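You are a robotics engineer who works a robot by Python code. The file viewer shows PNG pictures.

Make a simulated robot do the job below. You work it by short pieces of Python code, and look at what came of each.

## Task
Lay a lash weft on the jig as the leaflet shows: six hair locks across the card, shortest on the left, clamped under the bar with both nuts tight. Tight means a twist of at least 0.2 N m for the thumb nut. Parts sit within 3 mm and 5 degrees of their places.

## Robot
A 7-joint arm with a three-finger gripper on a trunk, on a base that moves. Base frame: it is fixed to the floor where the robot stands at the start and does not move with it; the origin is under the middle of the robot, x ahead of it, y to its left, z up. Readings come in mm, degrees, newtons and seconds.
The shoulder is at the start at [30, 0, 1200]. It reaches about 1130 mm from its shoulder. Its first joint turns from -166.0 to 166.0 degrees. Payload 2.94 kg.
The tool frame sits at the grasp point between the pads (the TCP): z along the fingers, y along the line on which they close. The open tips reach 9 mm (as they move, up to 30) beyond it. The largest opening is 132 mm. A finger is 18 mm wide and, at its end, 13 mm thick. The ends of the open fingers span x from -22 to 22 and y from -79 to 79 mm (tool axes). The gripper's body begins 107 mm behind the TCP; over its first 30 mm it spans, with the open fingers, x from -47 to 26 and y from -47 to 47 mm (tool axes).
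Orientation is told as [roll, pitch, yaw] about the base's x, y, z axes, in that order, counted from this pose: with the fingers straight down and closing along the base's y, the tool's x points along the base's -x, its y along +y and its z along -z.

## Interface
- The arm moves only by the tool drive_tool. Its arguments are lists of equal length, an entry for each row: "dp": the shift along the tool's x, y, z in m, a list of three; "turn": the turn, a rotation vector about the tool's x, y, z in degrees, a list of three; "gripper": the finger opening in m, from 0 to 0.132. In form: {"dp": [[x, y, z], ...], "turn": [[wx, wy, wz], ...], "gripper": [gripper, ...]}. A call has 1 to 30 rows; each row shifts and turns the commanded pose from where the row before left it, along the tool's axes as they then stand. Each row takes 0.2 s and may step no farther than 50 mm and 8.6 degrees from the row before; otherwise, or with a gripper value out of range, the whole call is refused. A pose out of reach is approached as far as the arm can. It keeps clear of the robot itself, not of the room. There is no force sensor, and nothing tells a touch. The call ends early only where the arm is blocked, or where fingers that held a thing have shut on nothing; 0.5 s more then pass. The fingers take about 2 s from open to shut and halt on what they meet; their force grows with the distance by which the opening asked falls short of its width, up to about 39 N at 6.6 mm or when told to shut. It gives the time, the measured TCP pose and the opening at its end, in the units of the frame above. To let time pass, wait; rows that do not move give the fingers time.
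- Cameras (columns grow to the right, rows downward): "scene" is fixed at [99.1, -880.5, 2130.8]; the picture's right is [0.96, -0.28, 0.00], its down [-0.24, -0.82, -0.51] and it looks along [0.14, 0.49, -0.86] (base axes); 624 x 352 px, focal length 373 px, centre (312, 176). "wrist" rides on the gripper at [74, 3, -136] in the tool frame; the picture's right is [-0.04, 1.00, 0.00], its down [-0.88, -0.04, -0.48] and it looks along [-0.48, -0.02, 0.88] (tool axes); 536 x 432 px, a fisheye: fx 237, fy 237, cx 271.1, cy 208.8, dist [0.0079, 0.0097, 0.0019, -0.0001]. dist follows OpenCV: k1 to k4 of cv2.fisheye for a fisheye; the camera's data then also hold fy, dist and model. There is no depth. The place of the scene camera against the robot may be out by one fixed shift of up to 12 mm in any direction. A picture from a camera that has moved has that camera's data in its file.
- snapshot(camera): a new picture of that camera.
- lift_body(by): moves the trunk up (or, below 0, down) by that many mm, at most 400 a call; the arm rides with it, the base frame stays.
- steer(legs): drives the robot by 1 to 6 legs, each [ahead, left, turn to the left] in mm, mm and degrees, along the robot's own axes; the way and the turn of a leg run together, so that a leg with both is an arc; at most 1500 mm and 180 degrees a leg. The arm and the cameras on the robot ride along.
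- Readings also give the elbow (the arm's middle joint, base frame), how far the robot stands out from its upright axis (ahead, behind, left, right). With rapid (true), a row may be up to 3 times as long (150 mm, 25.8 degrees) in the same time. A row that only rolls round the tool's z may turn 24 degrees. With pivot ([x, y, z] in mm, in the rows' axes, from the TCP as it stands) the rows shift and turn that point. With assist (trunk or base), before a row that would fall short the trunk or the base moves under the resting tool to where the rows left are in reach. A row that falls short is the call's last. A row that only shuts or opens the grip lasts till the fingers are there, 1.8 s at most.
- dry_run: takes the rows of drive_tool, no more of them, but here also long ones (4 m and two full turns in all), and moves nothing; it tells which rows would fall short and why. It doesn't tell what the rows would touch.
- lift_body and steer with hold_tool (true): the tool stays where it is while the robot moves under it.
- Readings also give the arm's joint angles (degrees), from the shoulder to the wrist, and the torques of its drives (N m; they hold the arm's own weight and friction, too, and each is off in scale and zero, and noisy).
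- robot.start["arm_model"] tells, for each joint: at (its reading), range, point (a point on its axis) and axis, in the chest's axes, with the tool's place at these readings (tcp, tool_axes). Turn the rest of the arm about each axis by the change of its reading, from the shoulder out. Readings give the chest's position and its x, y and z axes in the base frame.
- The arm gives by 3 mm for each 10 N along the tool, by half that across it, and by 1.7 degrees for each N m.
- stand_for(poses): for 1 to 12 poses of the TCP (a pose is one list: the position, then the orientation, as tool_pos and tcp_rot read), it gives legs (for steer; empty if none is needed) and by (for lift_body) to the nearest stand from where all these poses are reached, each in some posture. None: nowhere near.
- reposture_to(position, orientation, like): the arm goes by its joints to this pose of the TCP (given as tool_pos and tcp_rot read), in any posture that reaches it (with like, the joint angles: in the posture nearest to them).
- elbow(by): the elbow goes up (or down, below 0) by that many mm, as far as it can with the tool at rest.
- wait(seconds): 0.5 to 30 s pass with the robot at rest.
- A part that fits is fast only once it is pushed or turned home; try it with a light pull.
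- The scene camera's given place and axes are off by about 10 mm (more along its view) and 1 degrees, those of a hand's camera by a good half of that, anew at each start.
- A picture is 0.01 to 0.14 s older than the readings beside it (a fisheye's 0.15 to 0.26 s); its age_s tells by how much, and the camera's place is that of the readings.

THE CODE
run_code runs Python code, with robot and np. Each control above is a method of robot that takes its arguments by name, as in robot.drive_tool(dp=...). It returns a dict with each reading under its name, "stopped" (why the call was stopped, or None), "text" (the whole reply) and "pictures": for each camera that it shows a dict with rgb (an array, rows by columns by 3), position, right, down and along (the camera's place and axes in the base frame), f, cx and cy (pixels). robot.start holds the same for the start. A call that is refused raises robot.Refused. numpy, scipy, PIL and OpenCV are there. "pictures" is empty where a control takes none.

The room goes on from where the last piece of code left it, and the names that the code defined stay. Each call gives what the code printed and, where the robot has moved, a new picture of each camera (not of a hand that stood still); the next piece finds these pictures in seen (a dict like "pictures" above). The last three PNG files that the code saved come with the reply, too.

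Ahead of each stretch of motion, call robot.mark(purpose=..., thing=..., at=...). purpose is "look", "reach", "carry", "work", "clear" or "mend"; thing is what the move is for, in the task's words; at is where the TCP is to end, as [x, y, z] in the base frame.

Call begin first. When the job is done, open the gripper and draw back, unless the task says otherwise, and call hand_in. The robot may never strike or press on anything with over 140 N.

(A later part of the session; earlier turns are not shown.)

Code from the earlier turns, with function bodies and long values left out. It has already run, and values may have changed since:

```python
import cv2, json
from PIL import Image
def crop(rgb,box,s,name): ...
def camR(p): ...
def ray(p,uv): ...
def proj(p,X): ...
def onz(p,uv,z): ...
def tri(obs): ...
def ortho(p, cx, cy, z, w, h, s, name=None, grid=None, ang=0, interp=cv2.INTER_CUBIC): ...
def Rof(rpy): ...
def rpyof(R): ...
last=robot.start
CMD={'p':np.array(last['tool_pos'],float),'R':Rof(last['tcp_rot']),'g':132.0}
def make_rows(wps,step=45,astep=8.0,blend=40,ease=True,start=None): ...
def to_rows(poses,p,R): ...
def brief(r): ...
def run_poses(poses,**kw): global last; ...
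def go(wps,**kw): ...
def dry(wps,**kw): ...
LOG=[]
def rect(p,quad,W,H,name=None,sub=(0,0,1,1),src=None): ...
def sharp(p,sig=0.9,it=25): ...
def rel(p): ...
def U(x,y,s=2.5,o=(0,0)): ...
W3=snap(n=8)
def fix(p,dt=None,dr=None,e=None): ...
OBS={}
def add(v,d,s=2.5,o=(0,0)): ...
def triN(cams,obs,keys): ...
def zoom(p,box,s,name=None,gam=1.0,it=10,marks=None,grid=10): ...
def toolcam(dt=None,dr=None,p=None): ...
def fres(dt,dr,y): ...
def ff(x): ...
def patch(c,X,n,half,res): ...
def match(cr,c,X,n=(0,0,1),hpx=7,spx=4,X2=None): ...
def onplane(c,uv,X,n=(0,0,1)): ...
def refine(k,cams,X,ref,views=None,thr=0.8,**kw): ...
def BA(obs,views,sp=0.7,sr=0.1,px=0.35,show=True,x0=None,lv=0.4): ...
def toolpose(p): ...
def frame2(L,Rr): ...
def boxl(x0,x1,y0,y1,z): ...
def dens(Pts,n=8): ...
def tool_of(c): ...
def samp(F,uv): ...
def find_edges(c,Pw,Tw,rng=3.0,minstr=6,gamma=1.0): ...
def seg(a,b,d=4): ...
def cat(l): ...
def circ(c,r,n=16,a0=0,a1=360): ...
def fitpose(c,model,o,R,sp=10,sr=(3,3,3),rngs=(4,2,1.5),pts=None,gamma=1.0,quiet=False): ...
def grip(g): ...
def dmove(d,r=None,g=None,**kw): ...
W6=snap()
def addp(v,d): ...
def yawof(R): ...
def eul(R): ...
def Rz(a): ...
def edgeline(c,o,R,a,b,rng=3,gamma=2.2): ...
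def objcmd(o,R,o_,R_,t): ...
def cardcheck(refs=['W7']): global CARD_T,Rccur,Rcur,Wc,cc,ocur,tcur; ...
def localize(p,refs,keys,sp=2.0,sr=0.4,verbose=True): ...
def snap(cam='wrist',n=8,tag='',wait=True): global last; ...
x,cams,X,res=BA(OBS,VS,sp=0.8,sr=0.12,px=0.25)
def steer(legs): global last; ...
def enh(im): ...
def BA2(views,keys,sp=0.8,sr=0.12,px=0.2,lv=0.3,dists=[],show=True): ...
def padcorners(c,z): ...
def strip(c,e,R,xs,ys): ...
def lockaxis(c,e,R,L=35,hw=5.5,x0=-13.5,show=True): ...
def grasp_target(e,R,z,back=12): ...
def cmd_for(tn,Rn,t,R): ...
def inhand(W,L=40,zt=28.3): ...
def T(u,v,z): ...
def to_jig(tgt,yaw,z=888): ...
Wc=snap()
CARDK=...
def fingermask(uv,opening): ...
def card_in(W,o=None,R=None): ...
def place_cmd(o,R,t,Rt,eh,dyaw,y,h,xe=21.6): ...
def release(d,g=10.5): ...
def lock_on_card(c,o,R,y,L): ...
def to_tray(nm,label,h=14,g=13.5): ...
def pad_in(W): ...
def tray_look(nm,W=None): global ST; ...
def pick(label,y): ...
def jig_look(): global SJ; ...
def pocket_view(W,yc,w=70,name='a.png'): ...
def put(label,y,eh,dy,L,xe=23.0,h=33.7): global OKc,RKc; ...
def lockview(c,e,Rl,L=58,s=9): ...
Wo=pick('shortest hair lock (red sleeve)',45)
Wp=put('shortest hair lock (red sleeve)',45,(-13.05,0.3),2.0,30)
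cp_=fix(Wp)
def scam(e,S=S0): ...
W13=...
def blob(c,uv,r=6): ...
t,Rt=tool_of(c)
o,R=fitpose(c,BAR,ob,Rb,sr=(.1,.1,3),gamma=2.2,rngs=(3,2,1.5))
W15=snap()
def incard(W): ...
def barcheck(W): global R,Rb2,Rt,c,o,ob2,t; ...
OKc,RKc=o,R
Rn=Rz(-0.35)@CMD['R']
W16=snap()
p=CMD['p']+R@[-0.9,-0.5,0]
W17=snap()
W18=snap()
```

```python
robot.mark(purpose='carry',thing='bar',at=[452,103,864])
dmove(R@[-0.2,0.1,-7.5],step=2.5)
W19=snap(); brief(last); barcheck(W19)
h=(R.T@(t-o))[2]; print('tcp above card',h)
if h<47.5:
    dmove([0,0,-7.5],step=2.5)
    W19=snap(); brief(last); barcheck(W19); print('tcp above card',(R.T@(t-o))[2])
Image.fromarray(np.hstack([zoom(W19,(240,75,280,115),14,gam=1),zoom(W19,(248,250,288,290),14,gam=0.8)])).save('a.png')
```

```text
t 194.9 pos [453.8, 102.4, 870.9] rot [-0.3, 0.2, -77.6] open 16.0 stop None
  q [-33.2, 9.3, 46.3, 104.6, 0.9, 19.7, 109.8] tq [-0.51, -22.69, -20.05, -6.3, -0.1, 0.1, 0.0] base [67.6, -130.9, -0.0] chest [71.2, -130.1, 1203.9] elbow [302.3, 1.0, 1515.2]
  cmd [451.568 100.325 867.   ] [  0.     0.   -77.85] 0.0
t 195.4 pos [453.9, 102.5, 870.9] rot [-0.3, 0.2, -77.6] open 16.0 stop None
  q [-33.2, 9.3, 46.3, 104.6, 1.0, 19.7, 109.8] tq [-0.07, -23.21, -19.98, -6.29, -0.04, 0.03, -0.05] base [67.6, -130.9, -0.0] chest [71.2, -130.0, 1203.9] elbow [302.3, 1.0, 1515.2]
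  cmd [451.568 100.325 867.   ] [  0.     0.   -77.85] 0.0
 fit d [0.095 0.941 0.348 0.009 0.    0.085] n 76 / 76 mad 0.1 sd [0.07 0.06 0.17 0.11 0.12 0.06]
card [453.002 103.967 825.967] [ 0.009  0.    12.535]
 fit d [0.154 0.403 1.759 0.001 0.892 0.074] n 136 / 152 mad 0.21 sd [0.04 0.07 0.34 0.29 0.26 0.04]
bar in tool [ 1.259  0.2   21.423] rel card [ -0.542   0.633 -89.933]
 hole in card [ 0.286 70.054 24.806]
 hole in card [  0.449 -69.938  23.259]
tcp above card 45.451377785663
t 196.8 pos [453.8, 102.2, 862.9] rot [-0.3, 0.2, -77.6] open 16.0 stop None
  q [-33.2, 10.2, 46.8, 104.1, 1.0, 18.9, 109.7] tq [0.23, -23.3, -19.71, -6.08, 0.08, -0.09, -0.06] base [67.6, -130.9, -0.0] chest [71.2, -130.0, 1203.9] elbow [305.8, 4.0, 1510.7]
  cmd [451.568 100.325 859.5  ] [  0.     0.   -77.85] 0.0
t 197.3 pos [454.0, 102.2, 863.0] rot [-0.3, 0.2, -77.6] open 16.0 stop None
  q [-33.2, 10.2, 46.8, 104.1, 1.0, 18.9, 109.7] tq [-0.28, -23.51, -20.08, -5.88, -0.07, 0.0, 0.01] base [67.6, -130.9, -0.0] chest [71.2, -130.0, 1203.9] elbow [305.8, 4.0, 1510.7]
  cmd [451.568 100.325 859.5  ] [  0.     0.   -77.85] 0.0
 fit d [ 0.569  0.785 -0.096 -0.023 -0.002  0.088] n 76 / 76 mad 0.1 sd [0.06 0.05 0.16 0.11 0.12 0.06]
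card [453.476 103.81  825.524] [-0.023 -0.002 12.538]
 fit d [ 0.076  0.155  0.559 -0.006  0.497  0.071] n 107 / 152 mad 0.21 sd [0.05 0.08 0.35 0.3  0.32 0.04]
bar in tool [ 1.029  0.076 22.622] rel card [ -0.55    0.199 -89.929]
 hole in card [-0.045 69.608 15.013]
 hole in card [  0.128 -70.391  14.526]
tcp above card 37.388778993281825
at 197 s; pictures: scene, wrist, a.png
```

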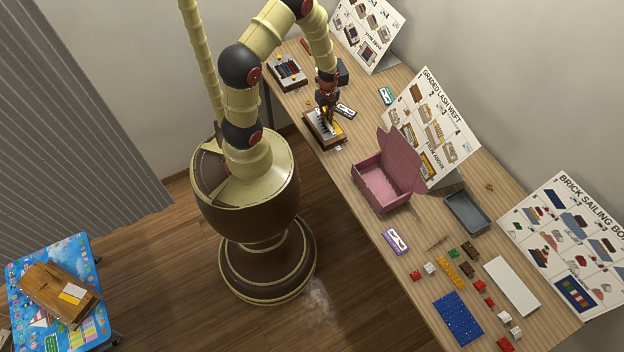

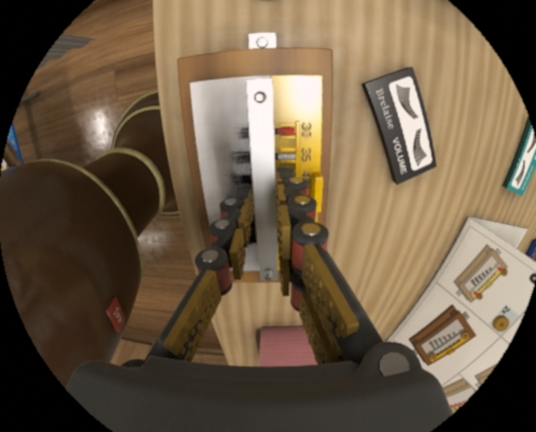

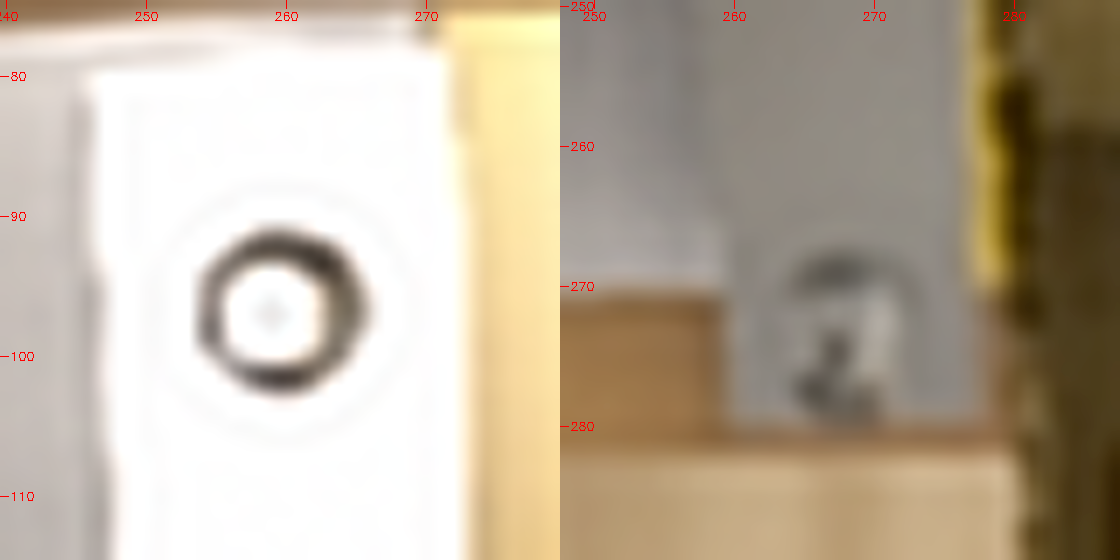

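```python
dmove([0,0,-2.0],step=1)
W20=snap(); brief(last); barcheck(W20); print('tcp above card',(R.T@(t-o))[2])
```

```text
t 198.2 pos [453.6, 102.8, 862.0] rot [-0.2, 0.2, -77.6] open 16.0 stop None
  q [-33.2, 10.3, 46.9, 104.0, 1.0, 18.7, 109.7] tq [-0.16, -22.14, -18.64, -5.99, 0.16, 0.01, -0.17] base [67.6, -130.9, -0.0] chest [71.2, -130.1, 1203.9] elbow [304.8, 3.6, 1509.8]
  cmd [451.568 100.325 857.5  ] [  0.     0.   -77.85] 0.0
t 198.7 pos [453.6, 102.8, 862.0] rot [-0.2, 0.2, -77.6] open 16.0 stop None
  q [-33.2, 10.3, 46.9, 104.0, 1.1, 18.7, 109.7] tq [-0.28, -22.43, -18.69, -5.63, -0.05, 0.12, 0.02] base [67.6, -130.9, -0.0] chest [71.1, -130.1, 1203.9] elbow [304.8, 3.6, 1509.8]
  cmd [451.568 100.325 857.5  ] [  0.     0.   -77.85] 0.0
 fit d [0.307 0.34  0.368 0.012 0.002 0.147] n 76 / 76 mad 0.1 sd [0.06 0.05 0.16 0.11 0.12 0.06]
card [453.214 103.365 825.988] [ 0.012  0.002 12.597]
 fit d [-0.21   1.449  0.784 -0.001 -0.303  0.122] n 120 / 152 mad 0.2 sd [0.05 0.07 0.35 0.3  0.3  0.04]
bar in tool [ 2.355  0.08  22.403] rel card [ -0.473  -0.569 -89.837]
 hole in card [ 0.251 71.134 13.292]
 hole in card [  0.649 -68.858  14.684]
tcp above card 36.38257167847225
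at 199 s; pictures: scene, wrist
```

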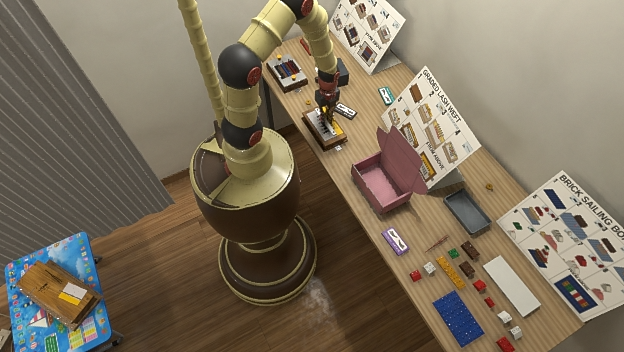

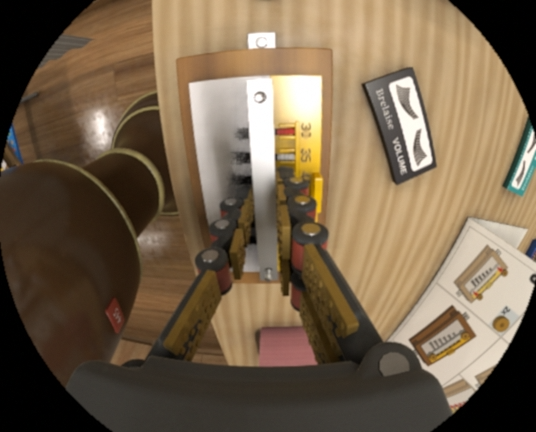

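```python
robot.mark(purpose='clear',thing='bar',at=[452,103,900])
p=CMD['p'].copy(); Rn=CMD['R']
run_poses([(p+[0,0,0.6],Rn,0),(p+[0,0,0.6],Rn,23)])
go([(p+[0,0,14],None,23),(p+[0,0,40],None,44)],step=10,blend=5)
W21=snap(); brief(last)
ims=[]
for W in (W3,W6,W13,Wc,Wp,Wo):
    uv=np.round(proj(fix(W),X['nut1']-[0,0,4])).astype(int); uv=np.maximum(uv,20); ims.append(zoom(W,(uv[0]-20,uv[1]-20,uv[0]+20,uv[1]+20),9,gam=0.8,it=20))
pads=[W for W in LOG if W['cam']=='wrist' and W['tcp'][1]<-600]
for W in (pads[4],pads[7]):
    uv=np.round(proj(fix(W),X['nut2'])).astype(int); ims.append(zoom(W,(uv[0]-20,uv[1]-20,uv[0]+20,uv[1]+20),9,gam=0.8,it=20))
Image.fromarray(np.vstack([np.hstack(ims[:4]),np.hstack(ims[4:])])).save('a.png')
c=fix(W15); n_=np.array([-0.897,-0.074,0.435]); a_=np.array([0.082,-0.997,0]); b_=np.cross(a_,n_)*1
u,v=np.meshgrid(np.arange(-70,230,0.2),np.arange(-100,50,0.2)); G=X['p5']+u[...,None]*a_+v[...,None]*b_*np.sign(-b_[2]); m=proj(c,G).astype(np.float32)
Image.fromarray(cv2.remap(sharp(c,it=15)['rgb'],m[...,0],m[...,1],cv2.INTER_CUBIC)).save('b.png')
```

```text
t 199.6 pos [453.1, 103.0, 862.4] rot [0.0, 0.2, -77.5] open 23.2 stop None
  q [-33.4, 10.2, 46.9, 104.1, 0.4, 18.6, 110.5] tq [-0.56, -21.92, -18.8, -5.7, -0.17, -0.05, 0.06] base [67.6, -130.9, -0.0] chest [70.8, -130.2, 1203.9] elbow [306.3, 0.8, 1510.1]
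  cmd [451.568 100.325 858.1  ] [  0.     0.   -77.85] 23
t 201.1 pos [452.0, 102.7, 900.2] rot [0.0, 0.2, -77.5] open 44.5 stop None
  q [-33.4, 6.1, 44.6, 106.4, 0.2, 22.6, 110.7] tq [0.44, -21.27, -19.97, -7.28, -0.01, 0.04, -0.09] base [67.6, -130.9, -0.0] chest [70.9, -130.2, 1203.9] elbow [283.7, -12.2, 1536.3]
  cmd [451.568 100.325 897.5  ] [  0.     0.   -77.85] 44.0
t 201.6 pos [452.1, 102.6, 899.9] rot [0.0, 0.2, -77.5] open 44.5 stop None
  q [-33.4, 6.2, 44.6, 106.4, 0.2, 22.6, 110.7] tq [-0.31, -22.17, -19.76, -6.75, -0.05, -0.03, -0.05] base [67.6, -130.9, -0.0] chest [71.0, -130.1, 1203.9] elbow [281.5, -9.1, 1535.2]
  cmd [451.568 100.325 897.5  ] [  0.     0.   -77.85] 44.0
at 202 s; pictures: scene, wrist, a.png, b.png
```

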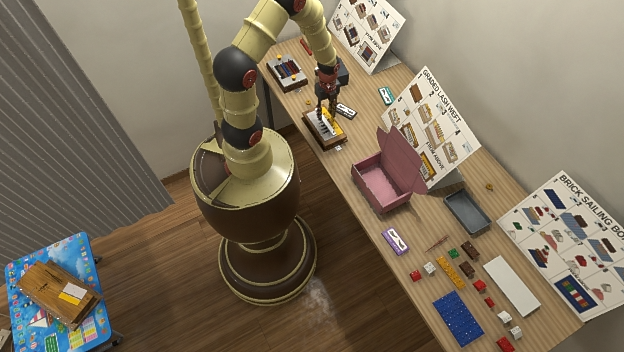

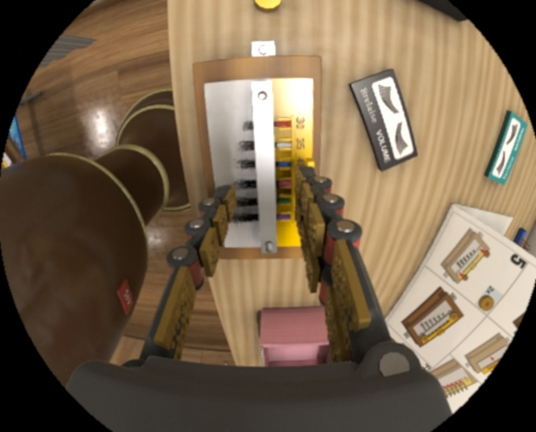

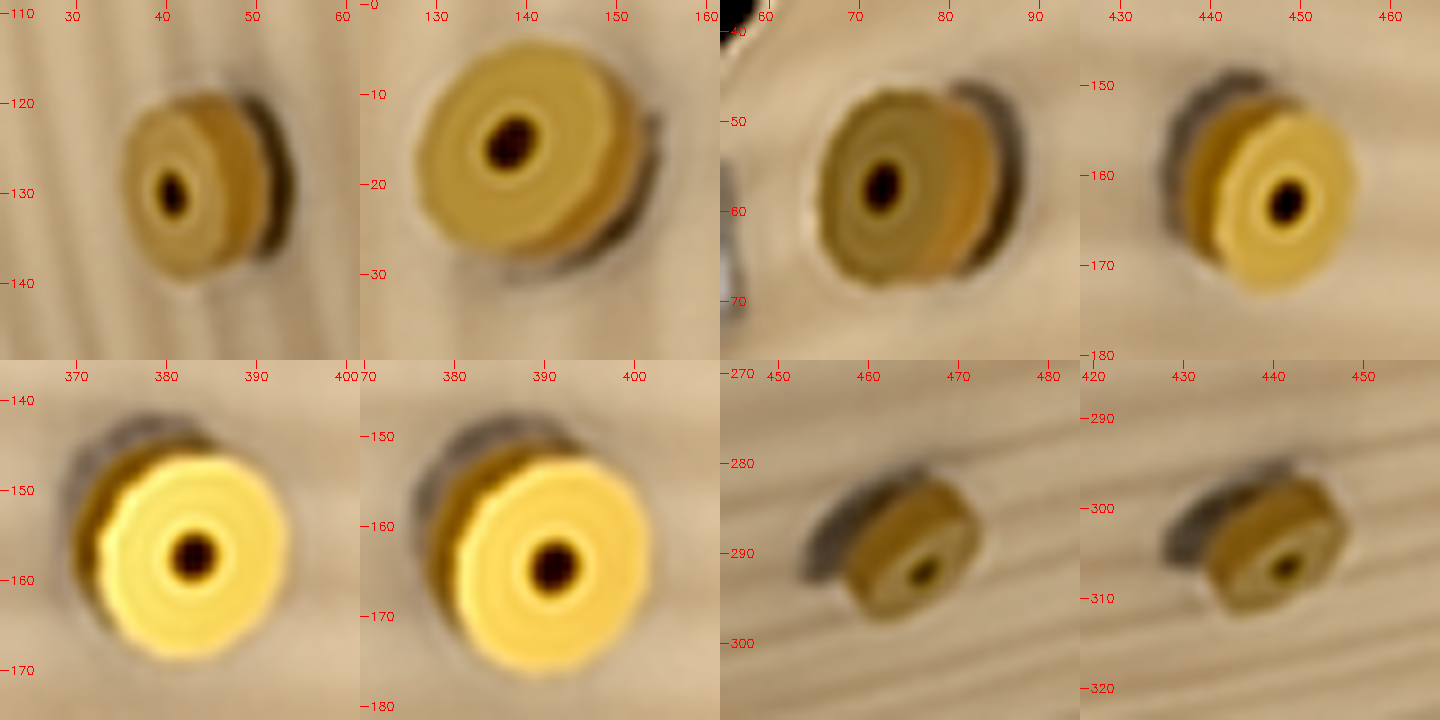

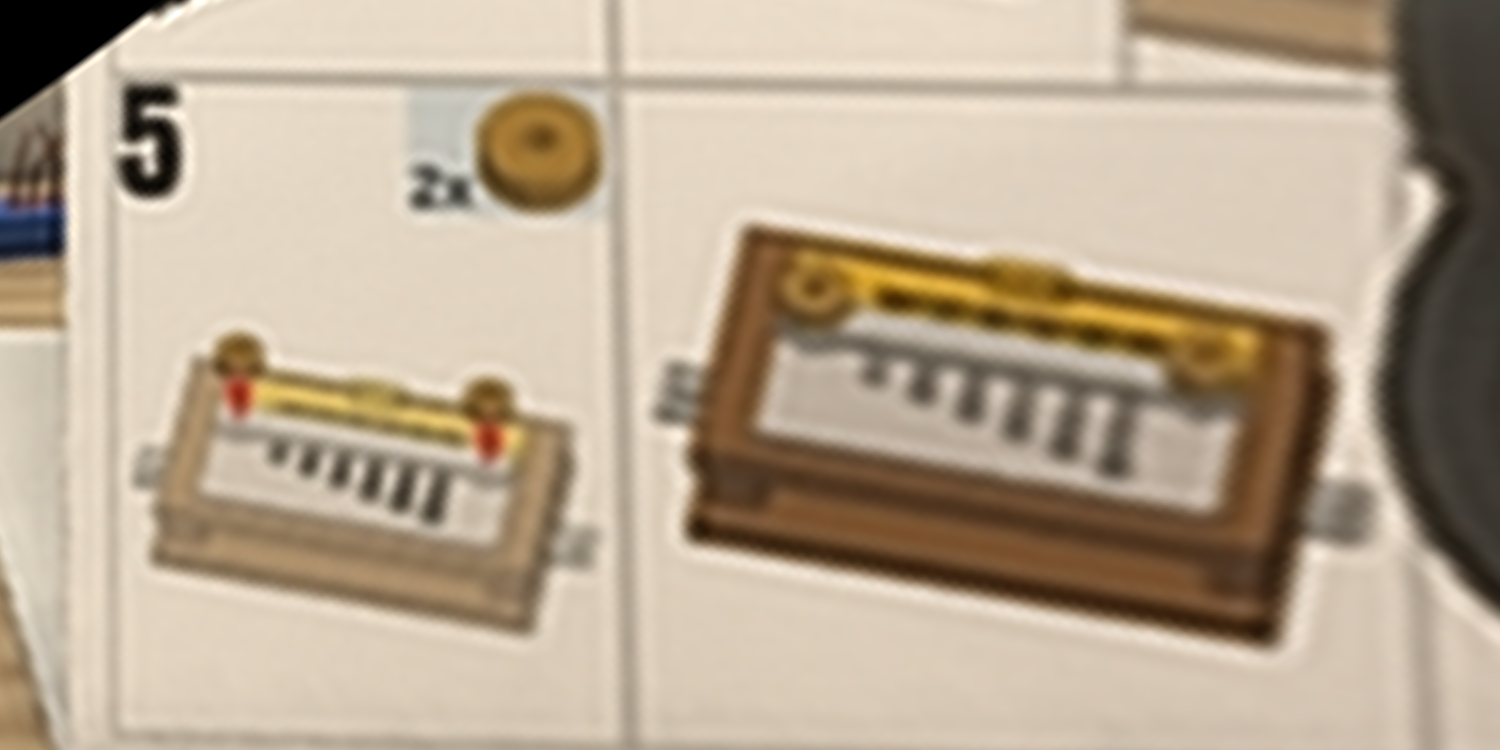

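```python
def card_in2(W,quiet=False):
    c=fix(W); t,Rt=tool_of(c); Pm=CARDK[0]; uv=proj(c,OKc+Pm@RKc.T)
    keep=~fingermask(uv,W['open'])&~(abs(Pm[:,0])<17)
    o,R=fitpose(c,(Pm[keep],CARDK[1][keep]),OKc,Rz(12.5),sr=(.12,.12,3),gamma=2.2,rngs=(5,2.5,1.5),quiet=True)
    if not quiet: print(' card',o,eul(R),'| tcp in card',R.T@(t-o),'rel rpy',rpyof(R.T@Rt))
    return c,o,R,t,Rt
c,o,R,t,Rt=card_in2(W21); ortho(sharp(c,it=10),o[0],o[1],o[2]+3,180,100,7,'b.png',grid=9,ang=yawof(R))
N1=np.array([422.6,272.2,792.])
robot.mark(purpose='reach',thing='thumb nut',at=[422.6,272.2,815])
OFF2=np.array([1.0,2.0,3.2])
wp=[((440,170,898),(0,0,12),42),((426,250,890),(0,0,102),40),(np.r_[N1[:2],868]-OFF2,(0,0,170),40),(np.r_[N1[:2],842]-OFF2,(0,0,200),40)]
ps=make_rows(wp,step=18,astep=15,blend=12); print(len(ps))
r=robot.dry_run(**to_rows(ps,CMD['p'],CMD['R'])); print(r['text'])
if 'every row is in reach' in r['text']:
    run_poses(ps,rapid=True)
    W22=snap(); brief(last); zoom(W22,(215,135,315,235),9,'a.png',gam=0.8)
```

```text
card [451.57  103.823 825.238] [-0.046  0.018 12.443] | tcp in card [ 0.303 -1.275 74.945] rel rpy [ -0.106   0.076 -89.93 ]
21
every row is in reach
t 206.3 pos [422.1, 273.0, 842.7] rot [-0.1, -0.3, -159.4] open 41.4 stop None
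  q [-51.1, 21.5, 43.1, 90.3, 0.7, 25.1, -150.1] tq [0.19, -29.19, -21.22, -6.95, 0.02, 0.06, -0.03] base [67.6, -130.9, -0.0] chest [70.8, -127.8, 1202.3] elbow [286.0, 102.3, 1470.3]
  cmd [421.6 270.2 838.8] [   0.    0. -160.] 40.0
t 206.8 pos [422.2, 272.8, 842.8] rot [-0.2, -0.3, -159.5] open 41.4 stop None
  q [-51.1, 21.5, 43.1, 90.3, 0.7, 25.0, -150.0] tq [-0.43, -28.97, -21.21, -7.09, -0.05, 0.12, 0.01] base [67.6, -130.9, -0.0] chest [70.9, -127.9, 1202.3] elbow [286.0, 102.3, 1470.3]
  cmd [421.6 270.2 838.8] [   0.    0. -160.] 40.0
at 207 s; pictures: scene, wrist, b.png, a.png
```

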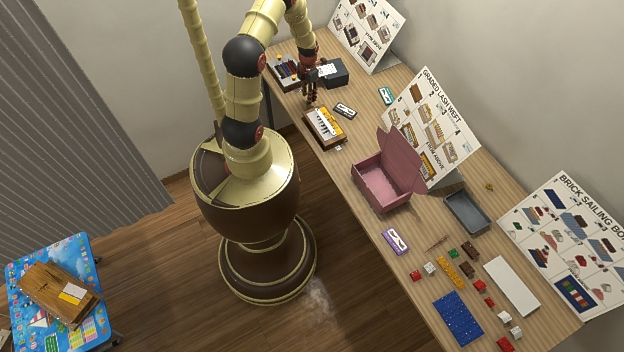

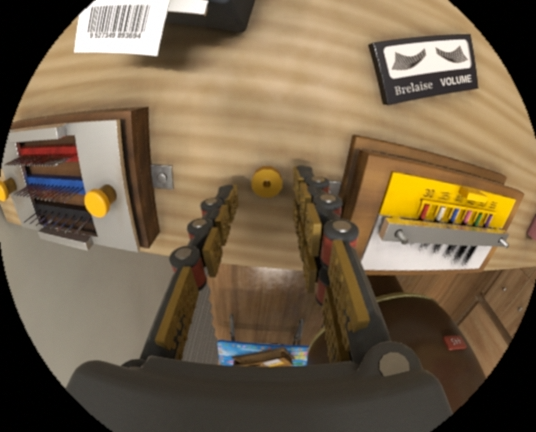

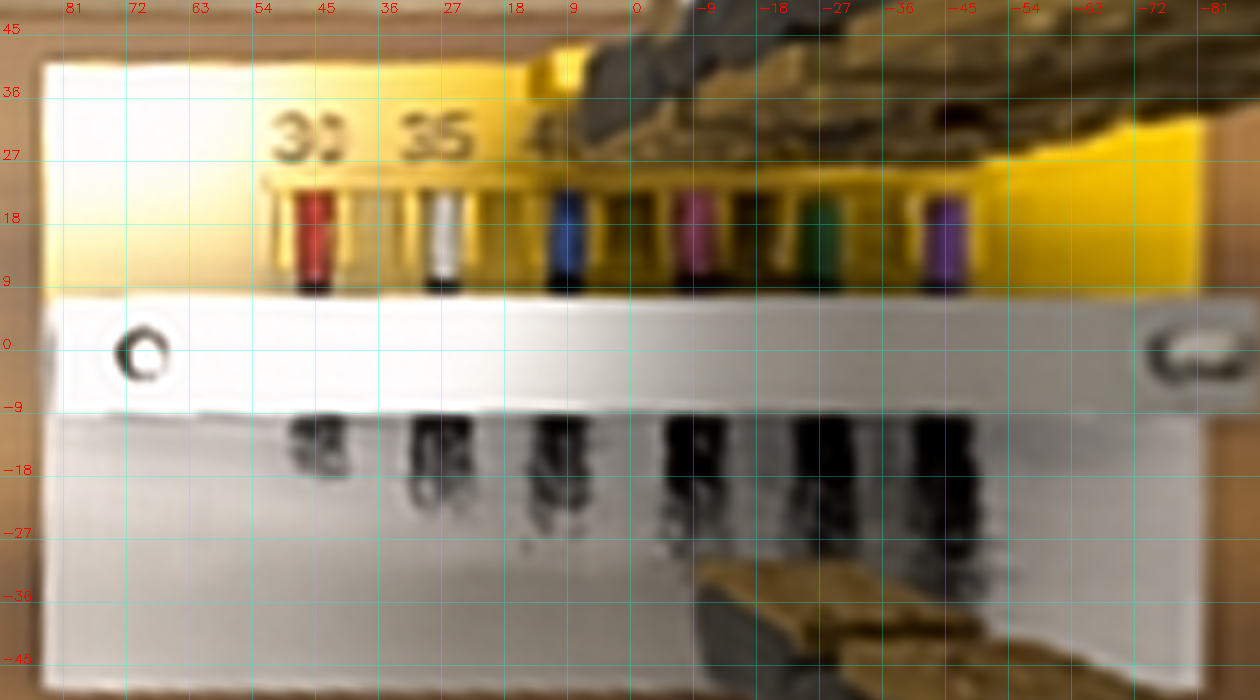

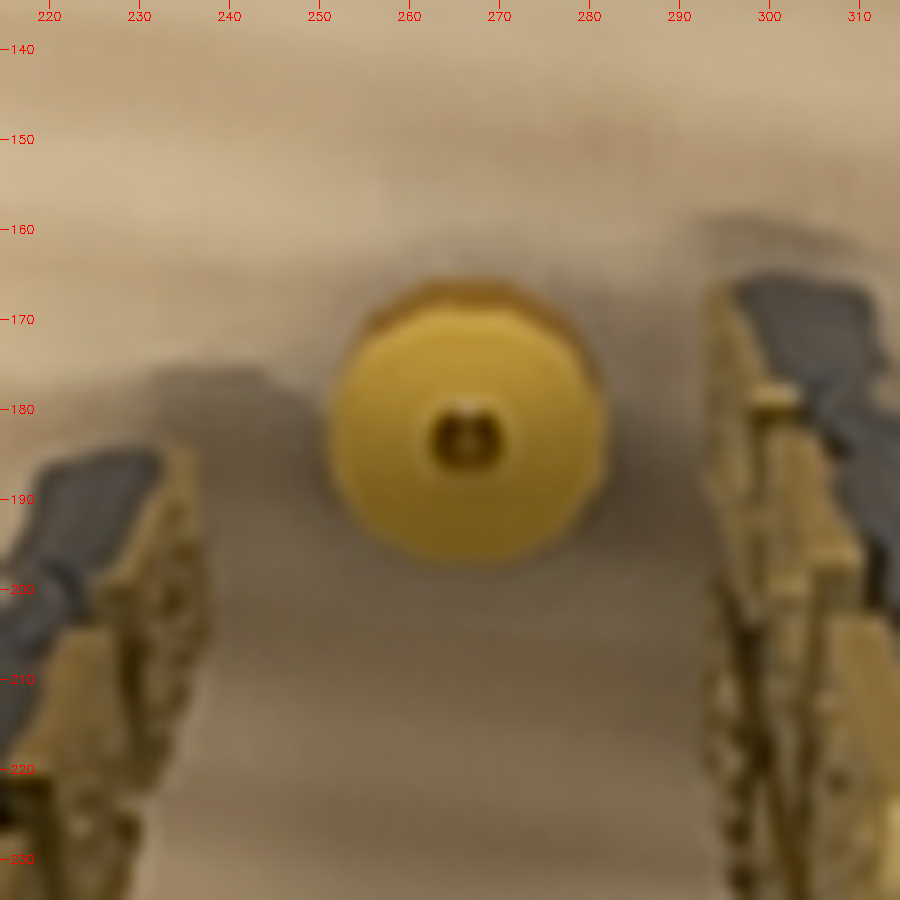

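```python
c=fix(W22); t,Rt=tool_of(c); hn=np.array([266.3,183.2])
Xn,r=tri([(c,hn),(fix(W13),U(182,145)),(fix(Wp),blob(fix(Wp),(383.5,157.5),4))),(cams['W6'],OBS['nut1']['W6']),(cams['W3'],OBS['nut1']['W3'])]); print(Xn,r)
n_=onplane(c,hn,Xn); print(n_,Rt.T@(n_-t))
print('dia',np.linalg.norm(onplane(c,(250.8,183),Xn)-onplane(c,(282,183),Xn)),'hole',np.linalg.norm(onplane(c,(262.2,183),Xn)-onplane(c,(270.4,183),Xn)))
c3=cams['W3']; d=ray(c3,(46.6,129))[0]; pe=onplane(c3,(46.6,129),Xn); print('disc bottom',onplane(c3,(51,128.3),pe,[d[0],d[1],0])[2]-Xn[2],'shadow',onplane(c3,(54.2,128),pe,[d[0],d[1],0])[2]-Xn[2])
p,Rn=cmd_for(n_+[0,0,22.0],Rof((0,0,200.5)),t,Rt); print(p-CMD['p'])
go([(p+[0,0,12],Rn,36),(p,Rn,36)],step=8,blend=4)
W23=snap(); brief(last); c=fix(W23); t,Rt=tool_of(c); h=blob(c,proj(c,n_),7); print(h,Rt.T@(onplane(c,h,Xn)-t))
if np.abs((Rt.T@(onplane(c,h,Xn)-t))[:2]).max()<2:
    grip(0); assert 20<last['opening']<29
    robot.mark(purpose='carry',thing='thumb nut',at=[437.6,171.4,880])
    sL=OKc+RKc@[0.4,69.7,0]; pj=sL+[0,0,25.5+34.5+7]-OFF2
    go([(CMD['p']+[0,0,88],None,None),(pj+[0,0,10],None,None),(pj,None,None)],step=22,blend=15)
    W24=snap(); brief(last); card_in2(W24); zoom(W24,(215,135,315,235),9,'a.png',gam=0.8)
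```

```text
Traceback (most recent call last):
  File "code85", line 3
    Xn,r=tri([(c,hn),(fix(W13),U(182,145)),(fix(Wp),blob(fix(Wp),(383.5,157.5),4))),(cams['W6'],OBS['nut1']['W6']),(cams['W3'],OBS['nut1']['W3'])]); print(Xn,r)
                                                                                  ^
SyntaxError: closing parenthesis ')' does not match opening parenthesis '['
at 207 s; pictures: none, as the robot has not moved
```

```python
c=fix(W22); t,Rt=tool_of(c); hn=np.array([266.3,183.2])
Xn,r=tri([(c,hn),(fix(W13),U(182,145)),(cp_,blob(cp_,(383.5,157.5),4)),(cams['W6'],OBS['nut1']['W6']),(cams['W3'],OBS['nut1']['W3'])]); print(Xn,r)
n_=onplane(c,hn,Xn); print(n_,Rt.T@(n_-t))
print('dia',np.linalg.norm(onplane(c,(250.8,183),Xn)-onplane(c,(282,183),Xn)),'hole',np.linalg.norm(onplane(c,(262.2,183),Xn)-onplane(c,(270.4,183),Xn)))
c3=cams['W3']; d=ray(c3,(46.6,129))[0]; pe=onplane(c3,(46.6,129),Xn); print('disc bottom',onplane(c3,(51,128.3),pe,[d[0],d[1],0])[2]-Xn[2],'shadow',onplane(c3,(54.2,128),pe,[d[0],d[1],0])[2]-Xn[2])
assert abs(Xn[2]-792)<2
p,Rn=cmd_for(n_+[0,0,22.0],Rof((0,0,200.5)),t,Rt); print(p-CMD['p'])
go([(p+[0,0,12],Rn,36),(p,Rn,36)],step=8,blend=4)
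W23=snap(); brief(last); c=fix(W23); t,Rt=tool_of(c); h=blob(c,proj(c,n_),7); print(h,Rt.T@(onplane(c,h,Xn)-t))
if np.abs((Rt.T@(onplane(c,h,Xn)-t))[:2]).max()<2:
    grip(0); assert 20<last['opening']<29
    robot.mark(purpose='carry',thing='thumb nut',at=[437.6,171.4,880])
    sL=OKc+RKc@[0.4,69.7,0]; pj=sL+[0,0,25.5+34.5+7]-OFF2
    go([(CMD['p']+[0,0,88],None,None),(pj+[0,0,10],None,None),(pj,None,None)],step=22,blend=15)
    W24=snap(); brief(last); card_in2(W24); zoom(W24,(215,135,315,235),9,'a.png',gam=0.8)
```

```text
[422.5   272.017 791.912] [array([-0.2, -0.3]), array([ 0.1, -0. ]), array([-0.2, -0.3]), array([ 0.5, -0.3]), array([-0.4,  0.4])]
[422.334 271.804 791.912] [ 0.307  0.631 51.467]
dia 25.757233285303617 hole 6.761244248001064
disc bottom -7.438827067608145 shadow -12.918904157788688
[  0.237  -0.464 -29.469]
t 208.4 pos [421.9, 272.3, 813.5] rot [-0.2, 0.0, -159.6] open 36.5 stop None
  q [-51.1, 24.4, 44.3, 88.7, 0.4, 22.3, -149.7] tq [-0.45, -29.29, -21.18, -7.27, -0.13, -0.02, 0.01] base [67.6, -130.9, -0.0] chest [71.0, -127.8, 1202.3] elbow [293.7, 113.0, 1451.9]
  cmd [421.837 269.736 809.331] [   0.124    0.275 -159.929] 36.0
t 208.9 pos [421.9, 272.3, 813.5] rot [-0.2, 0.0, -159.6] open 36.5 stop None
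  q [-51.1, 24.4, 44.3, 88.7, 0.3, 22.3, -149.7] tq [-0.36, -29.89, -21.04, -6.33, 0.0, 0.03, -0.01] base [67.6, -130.9, -0.0] chest [70.9, -127.8, 1202.3] elbow [293.7, 113.0, 1451.9]
  cmd [421.837 269.736 809.331] [   0.124    0.275 -159.929] 36.0
[264.221 200.315] [-0.771 -0.183 22.024]
t 210.0 pos [422.0, 272.5, 813.8] rot [0.2, 0.3, -159.5] open 24.5 stop None
  q [-51.4, 24.3, 44.3, 88.7, -0.9, 22.2, -148.3] tq [0.06, -29.77, -20.99, -6.74, -0.04, 0.01, -0.1] base [67.6, -130.9, -0.0] chest [70.9, -127.8, 1202.3] elbow [293.7, 111.3, 1449.4]
  cmd [421.837 269.736 809.331] [   0.124    0.275 -159.929] 0
t 212.7 pos [437.7, 171.9, 894.8] rot [0.0, 0.2, -159.5] open 23.8 stop None
  q [-41.7, 9.5, 44.2, 101.8, -0.1, 23.9, -158.7] tq [-0.04, -24.79, -20.1, -6.76, 0.03, -0.1, -0.05] base [67.6, -130.9, -0.0] chest [70.9, -129.2, 1201.5] elbow [275.7, 28.2, 1524.5]
  cmd [437.217 169.161 889.411] [   0.124    0.275 -159.929] 0.0
t 213.2 pos [437.9, 171.9, 894.8] rot [-0.1, 0.2, -159.5] open 23.8 stop None
  q [-41.7, 9.5, 44.2, 101.8, -0.1, 24.0, -158.7] tq [-0.26, -24.31, -20.48, -7.07, -0.05, 0.0, 0.0] base [67.6, -130.9, -0.0] chest [71.0, -129.3, 1201.5] elbow [278.5, 27.0, 1524.2]
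  cmd [437.217 169.161 889.411] [   0.124    0.275 -159.929] 0.0
 card [452.244 103.565 826.647] [-0.04  -0.087 12.509] | tcp in card [ 1.031 68.861 67.995] rel rpy [  -0.19     0.087 -172.117]
at 213 s; pictures: scene, wrist, a.png
```

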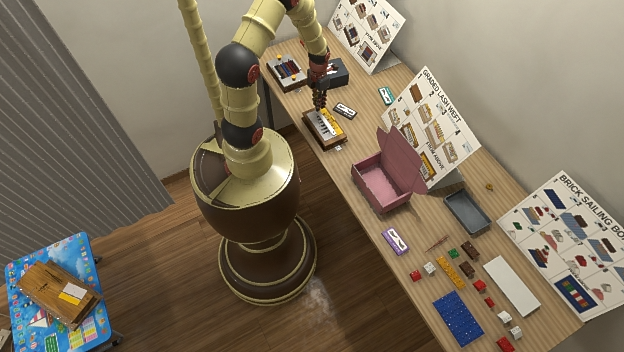

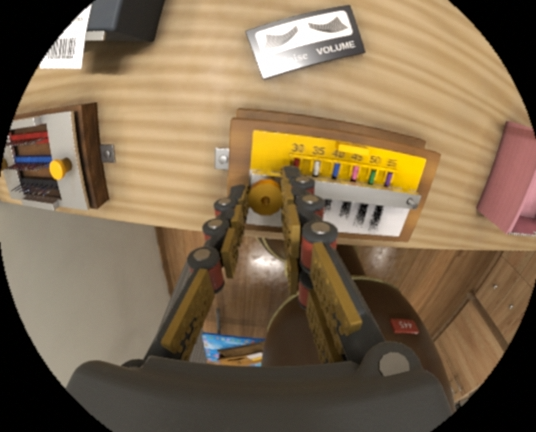

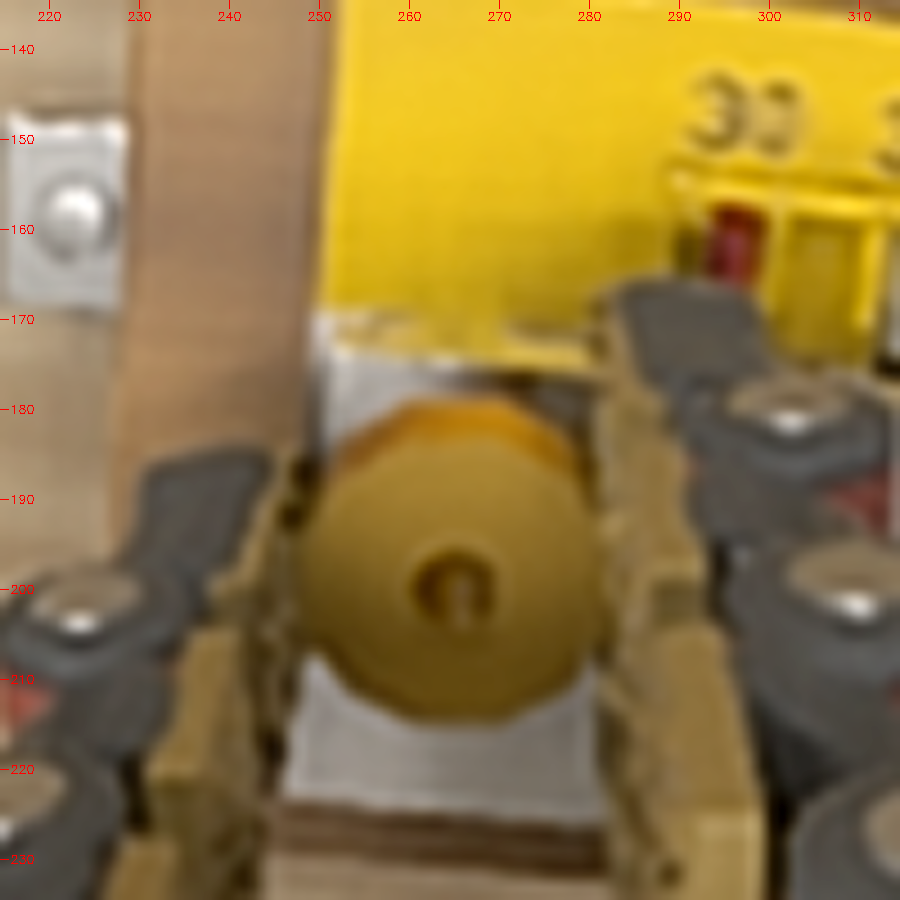

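```python
tc=toolcam(); NH=onplane(tc,(265.0,200.0),np.array([0,0,22.])); print(NH)
def nutstate(W,stud):
    c,o,R,t,Rt=card_in2(W,True); q_=R.T@(t+Rt@[NH[0],NH[1],34.8]-o)
    print(' nut bottom vs stud',(q_[:2]-stud).round(2),'height',q_[2].round(2),'cmd h',(CMD['p'][2]-o[2]).round(2),'rpy',rpyof(Rt).round(1),'open',W['open'],'tq',last['joint torques'],'q7',last['joint angles'][6]); return q_,R
SL=np.array([0.4,69.7]); q_,R=nutstate(W24,SL)
d=R@np.r_[SL-q_[:2],0]
go([(CMD['p']+d-[0,0,3],None,None),(CMD['p']+d-[0,0,q_[2]-23],None,None)],step=3,blend=1.5)
W25=snap(); q_,R=nutstate(W25,SL); zoom(W25,(235,165,295,225),12,'a.png',gam=0.7);
```

```text
[-0.525  0.386 22.   ]
 nut bottom vs stud [ 0.2  -1.17] height 33.19 cmd h 62.76 rpy [  -0.1    0.2 -159.6] open 23.8 tq [-0.26, -24.31, -20.48, -7.07, -0.05, 0.0, 0.0] q7 -158.7
t 214.9 pos [437.6, 171.7, 882.8] rot [-0.1, 0.2, -159.5] open 23.8 stop None
  q [-41.7, 10.6, 44.8, 101.2, 0.1, 22.8, -158.9] tq [0.17, -24.62, -19.95, -7.01, -0.12, -0.01, 0.01] base [67.6, -130.9, -0.0] chest [70.8, -129.2, 1201.5] elbow [283.2, 35.3, 1515.8]
  cmd [436.767 170.262 879.217] [   0.124    0.275 -159.929] 0.0
 nut bottom vs stud [-0.28 -0.42] height 22.68 cmd h 53.75 rpy [  -0.2    0.3 -159.6] open 23.8 tq [-0.37, -24.55, -20.44, -6.85, -0.02, 0.03, -0.07] q7 -158.6
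at 215 s; pictures: scene, wrist, a.png
```

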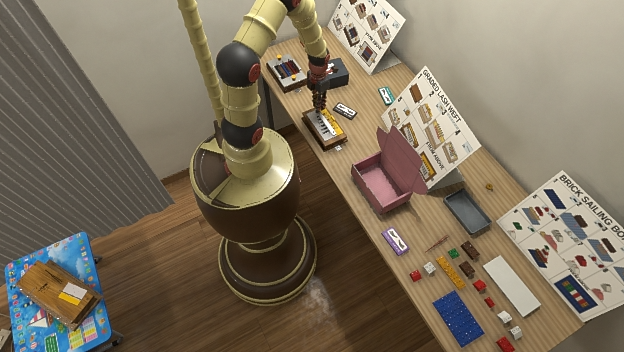

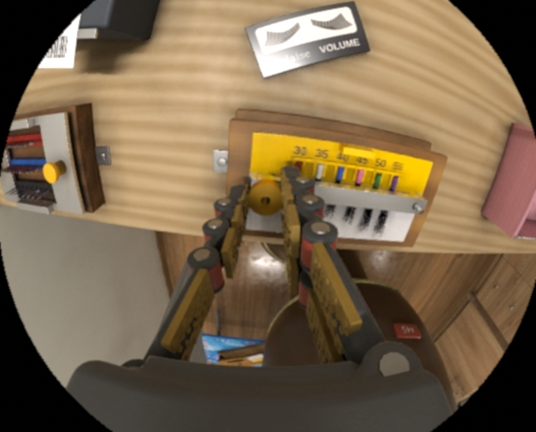

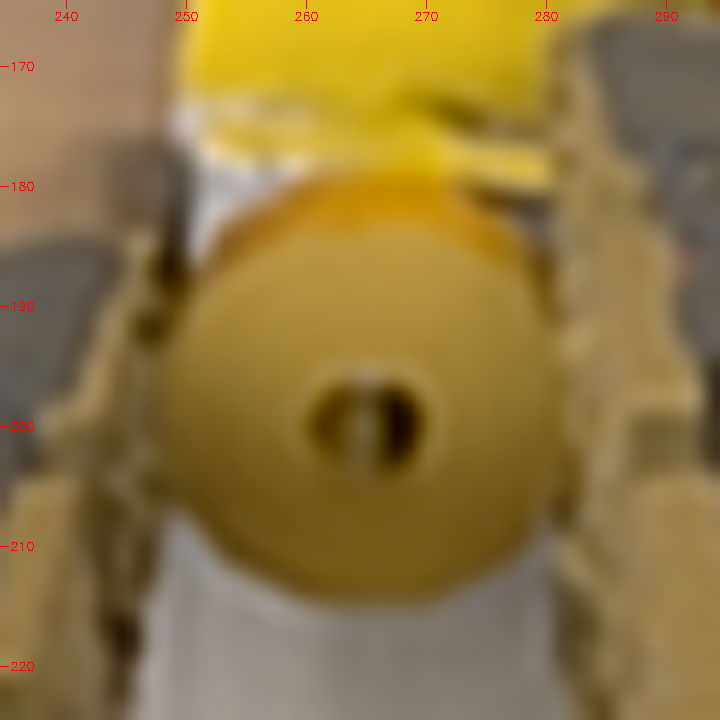

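```python
d=R@np.r_[(SL-q_[:2])*0.8,0]
go([(CMD['p']+d-[0,0,1],None,None),(CMD['p']+d-[0,0,5],None,None)],step=2,blend=0.7)
W26=snap(); q_,R=nutstate(W26,SL); zoom(W26,(235,165,295,225),12,'a.png',gam=0.7);
```

```text
t 216.4 pos [437.4, 172.2, 879.2] rot [0.0, 0.1, -159.5] open 23.8 stop None
  q [-41.9, 11.2, 44.9, 100.8, -0.2, 22.6, -158.4] tq [0.01, -23.68, -20.98, -8.34, -0.14, -0.54, 0.03] base [67.6, -130.9, -0.0] chest [69.7, -129.3, 1203.2] elbow [284.6, 34.6, 1512.7]
  cmd [436.917 170.64  874.217] [   0.124    0.275 -159.929] 0.0
 nut bottom vs stud [-0.55 -0.08] height 18.64 cmd h 48.89 rpy [   0.     0.2 -159.6] open 23.8 tq [0.21, -23.98, -20.85, -8.3, -0.22, -0.73, 0.01] q7 -158.4
at 217 s; pictures: scene, wrist, a.png
```

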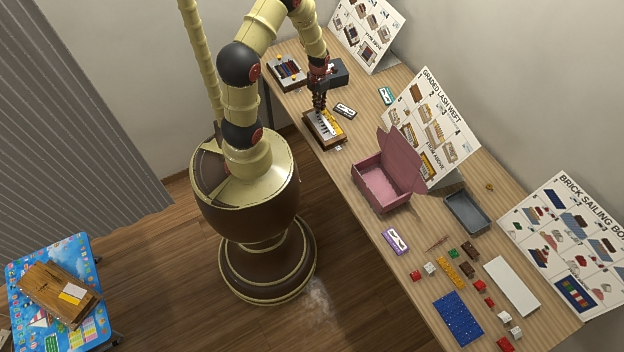

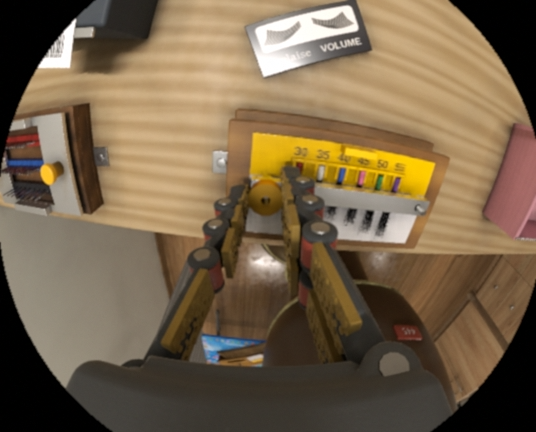

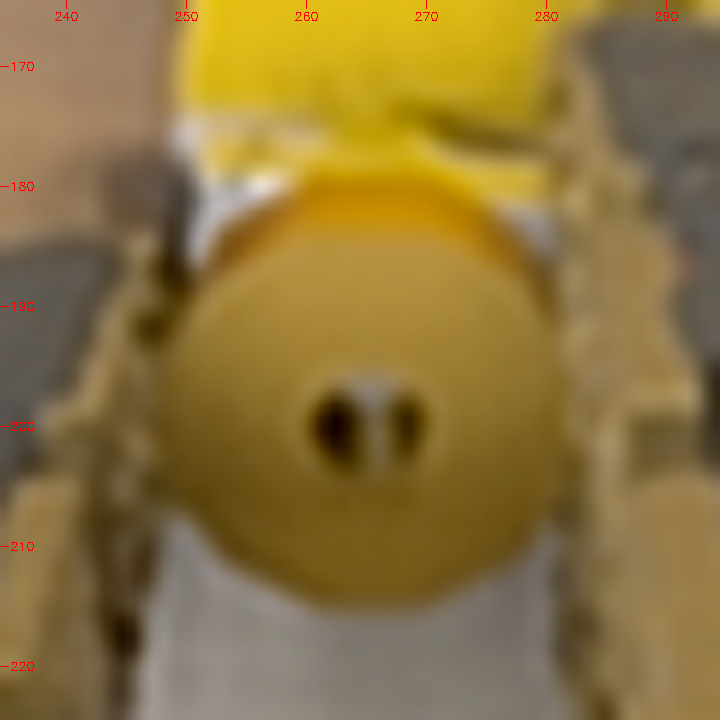

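```python
def turn_poses(deg,dz=0,g=None,astep=20,piv=None,p0=None,R0_=None,dxy=(0,0)):
    p0=CMD['p'] if p0 is None else p0; Rr=CMD['R'] if R0_ is None else R0_
    piv=np.array([NH[0],NH[1],0]) if piv is None else np.array(piv,float); ctr=p0+Rr@piv
    n=max(1,int(np.ceil(abs(deg)/astep)))
    while True:
        k=np.arange(n); w=np.minimum(1,np.minimum((k+1)/2.,(n-k)/2.)) if n>1 else np.ones(1)
        if w.sum()*astep>=abs(deg): break
        n+=1
    out=[]
    for f in np.cumsum(w)/w.sum():
        Rn=Rr@Rz(deg*f); out.append((ctr-Rn@piv+np.array([dxy[0],dxy[1],dz])*f,Rn,CMD['g'] if g is None else g))
    return out
def turn(deg,dz=0,**kw): return run_poses(turn_poses(deg,dz,**kw),rapid=True)
robot.mark(purpose='work',thing='left thumb nut',at=[437.6,171.9,874])
turn(160,-1.0,astep=16)
W=snap(); q_,R=nutstate(W,SL); a_=zoom(W,(235,165,295,225),10,gam=0.7)
if abs(last['joint torques'][6])<0.25:
    turn(160,-0.5,astep=16)
    W=snap(); q_,R=nutstate(W,SL)
Image.fromarray(np.hstack([a_,zoom(W,(235,165,295,225),10,gam=0.7)])).save('a.png')
```

```text
t 219.5 pos [438.7, 170.0, 878.3] rot [-0.1, -0.4, 40.3] open 23.8 stop None
  q [-41.7, 11.1, 44.9, 101.1, 0.0, 22.2, 1.4] tq [-0.39, -21.92, -19.29, -6.84, -0.15, -0.14, -0.04] base [67.6, -131.0, -0.0] chest [69.9, -129.6, 1203.2] elbow [284.4, 35.9, 1511.8]
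  cmd [436.402 169.463 873.215] [-0.211 -0.216 40.071] 0.0
 nut bottom vs stud [-0.61 -0.31] height 18.16 cmd h 48.25 rpy [-0.1 -0.4 40. ] open 23.8 tq [-0.57, -22.41, -19.46, -6.93, 0.01, -0.29, 0.01] q7 1.9
t 222.5 pos [438.1, 172.0, 877.6] rot [0.2, 0.0, -119.7] open 23.8 stop None
  q [-42.1, 11.3, 44.9, 100.8, -0.6, 22.7, 162.3] tq [-2.17, -23.91, -20.49, -7.62, 0.37, -0.87, -0.03] base [67.6, -130.9, -0.0] chest [71.0, -129.8, 1202.6] elbow [283.7, 35.5, 1511.8]
  cmd [436.483 170.745 872.715] [   0.272    0.131 -119.929] 0.0
 nut bottom vs stud [-0.62 -0.05] height 17.91 cmd h 47.63 rpy [   0.1   -0.1 -119.8] open 23.8 tq [-2.14, -24.44, -20.87, -7.89, 0.43, -0.8, 0.04] q7 162.3
at 223 s; pictures: scene, wrist, a.png
```

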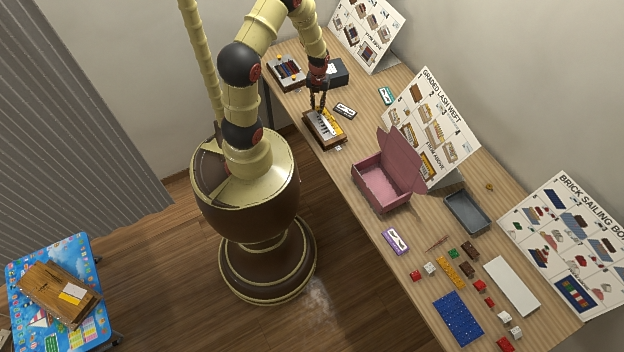

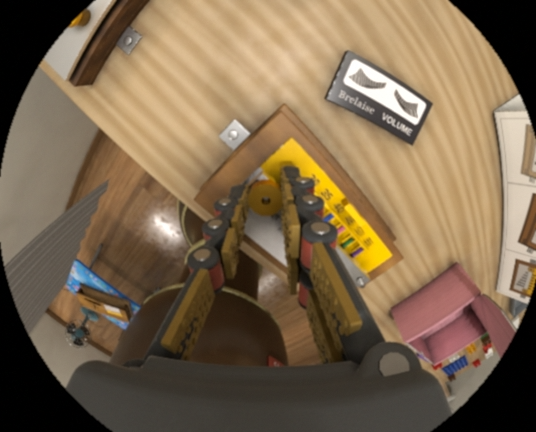

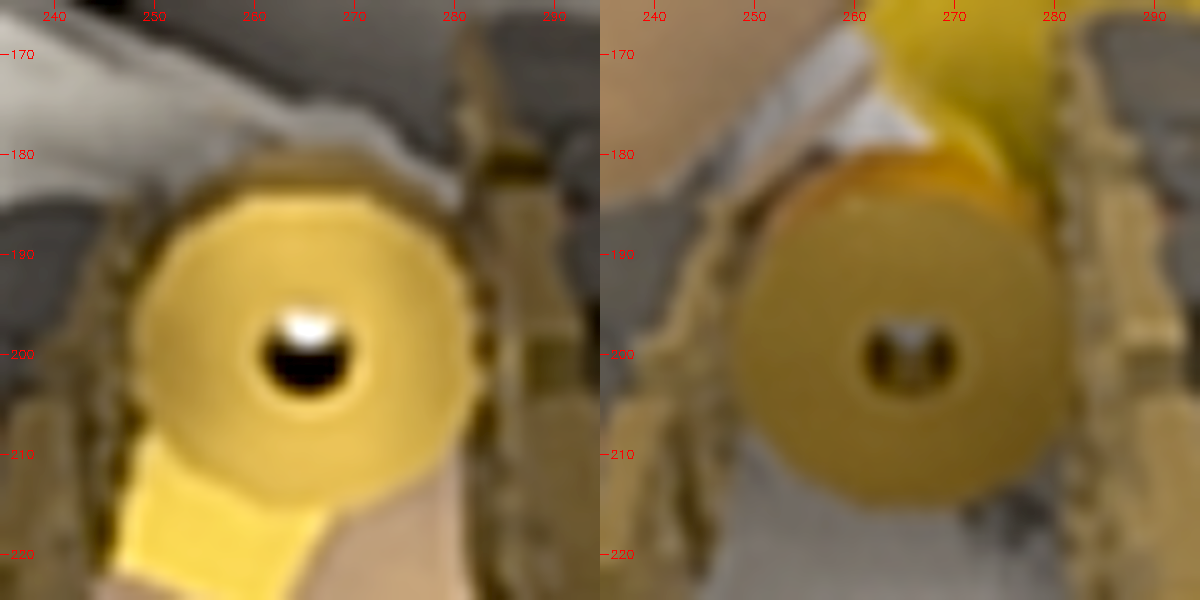

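```python
SL=np.array([-0.2,69.55])
def nutheight(W,stud,show=True):
    c,o,R,t,Rt=card_in2(W,True); ax=o+R@np.r_[stud,0]
    # rim fit, with the nut on the stud's axis
    o1,R1=fitpose(c,cat([circ((0,0,0),12.85,48),circ((0,0,0),3.35,16)]),t+Rt@[NH[0],NH[1],22],np.eye(3),sp=np.array([2,2,0.01]),sr=(.01,.01,.01),gamma=2.2,rngs=(2.0,1.5,1.2),quiet=True)
    uv=proj(c,o1); d=ray(c,uv)[0]; P_=onplane(c,uv,ax,[d[0],d[1],0]); q_=R.T@(P_-o)
    if show: print(' nut top',q_.round(2),'px',uv.round(1),'| tcp',(R.T@(t-o)).round(2),'open',W['open'],'tq',last['joint torques'],'q7',last['joint angles'][6])
    return q_[2]
for W_ in (W26,LOG[-2],LOG[-1]): nutheight(W_,SL)
import io,contextlib
def stroke(back=320,fwd=320,up=0,dxy=(0,0),g=21.5,pitch=1.0):
    p=CMD['p']+[dxy[0],dxy[1],up]; Rr=CMD['R']
    ps=[(p,Rr,CMD['g'])] if (up or any(dxy)) else []
    ps+=[(p,Rr,33)]
    b=turn_poses(-back,0,g=33,astep=23,p0=p,R0_=Rr); ps+=b+[(b[-1][0],b[-1][1],33),(b[-1][0],b[-1][1],g)]
    with contextlib.redirect_stdout(io.StringIO()):
        run_poses(ps,rapid=True); tq0=last['joint torques']; op=last['opening']
        assert 22.3<op<27.5, op
        if fwd: turn(fwd,-pitch*fwd/360,astep=22)
    print(' gripped',op,tq0,'-> end',last['joint torques'],'t',last['time'])
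stroke(up=1.0,dxy=(-0.17,-0.41)); W=snap(); nutheight(W,SL)
stroke(); W=snap(); nutheight(W,SL)
zoom(W,(235,165,295,225),10,'a.png',gam=0.7);
```

```text
nut top [-0.12 69.38 31.81] px [265.3 200.2] | tcp [ 0.27 70.04 53.44] open 23.8 tq [-2.14, -24.44, -20.87, -7.89, 0.43, -0.8, 0.04] q7 162.3
 nut top [-0.26 69.63 31.11] px [265.3 200.3] | tcp [-0.77 68.76 52.95] open 23.8 tq [-2.14, -24.44, -20.87, -7.89, 0.43, -0.8, 0.04] q7 162.3
 nut top [-0.08 69.41 31.19] px [265.4 200.4] | tcp [-0.17 70.36 52.71] open 23.8 tq [-2.14, -24.44, -20.87, -7.89, 0.43, -0.8, 0.04] q7 162.3
 gripped 24.5 [0.37, -23.46, -20.09, -7.28, -0.24, -0.08, -0.08] -> end [0.6, -23.45, -19.69, -6.97, -0.33, -0.24, -0.12] t 231.4
 nut top [-0.19 69.53 30.02] px [265.5 200.4] | tcp [-0.26 70.58 51.83] open 24.5 tq [0.9, -23.89, -19.76, -6.74, -0.44, -0.28, 0.02] q7 161.6
 gripped 24.5 [0.65, -24.67, -20.1, -6.33, -0.02, 0.06, -0.06] -> end [0.8, -23.97, -20.84, -7.92, -0.36, -0.43, -0.03] t 240.0
 nut top [-0.24 69.6  29.02] px [265.6 201. ] | tcp [-0.26 70.72 50.19] open 24.5 tq [1.17, -24.26, -20.65, -7.99, -0.23, -0.45, -0.08] q7 161.1
at 240 s; pictures: scene, wrist, a.png
```

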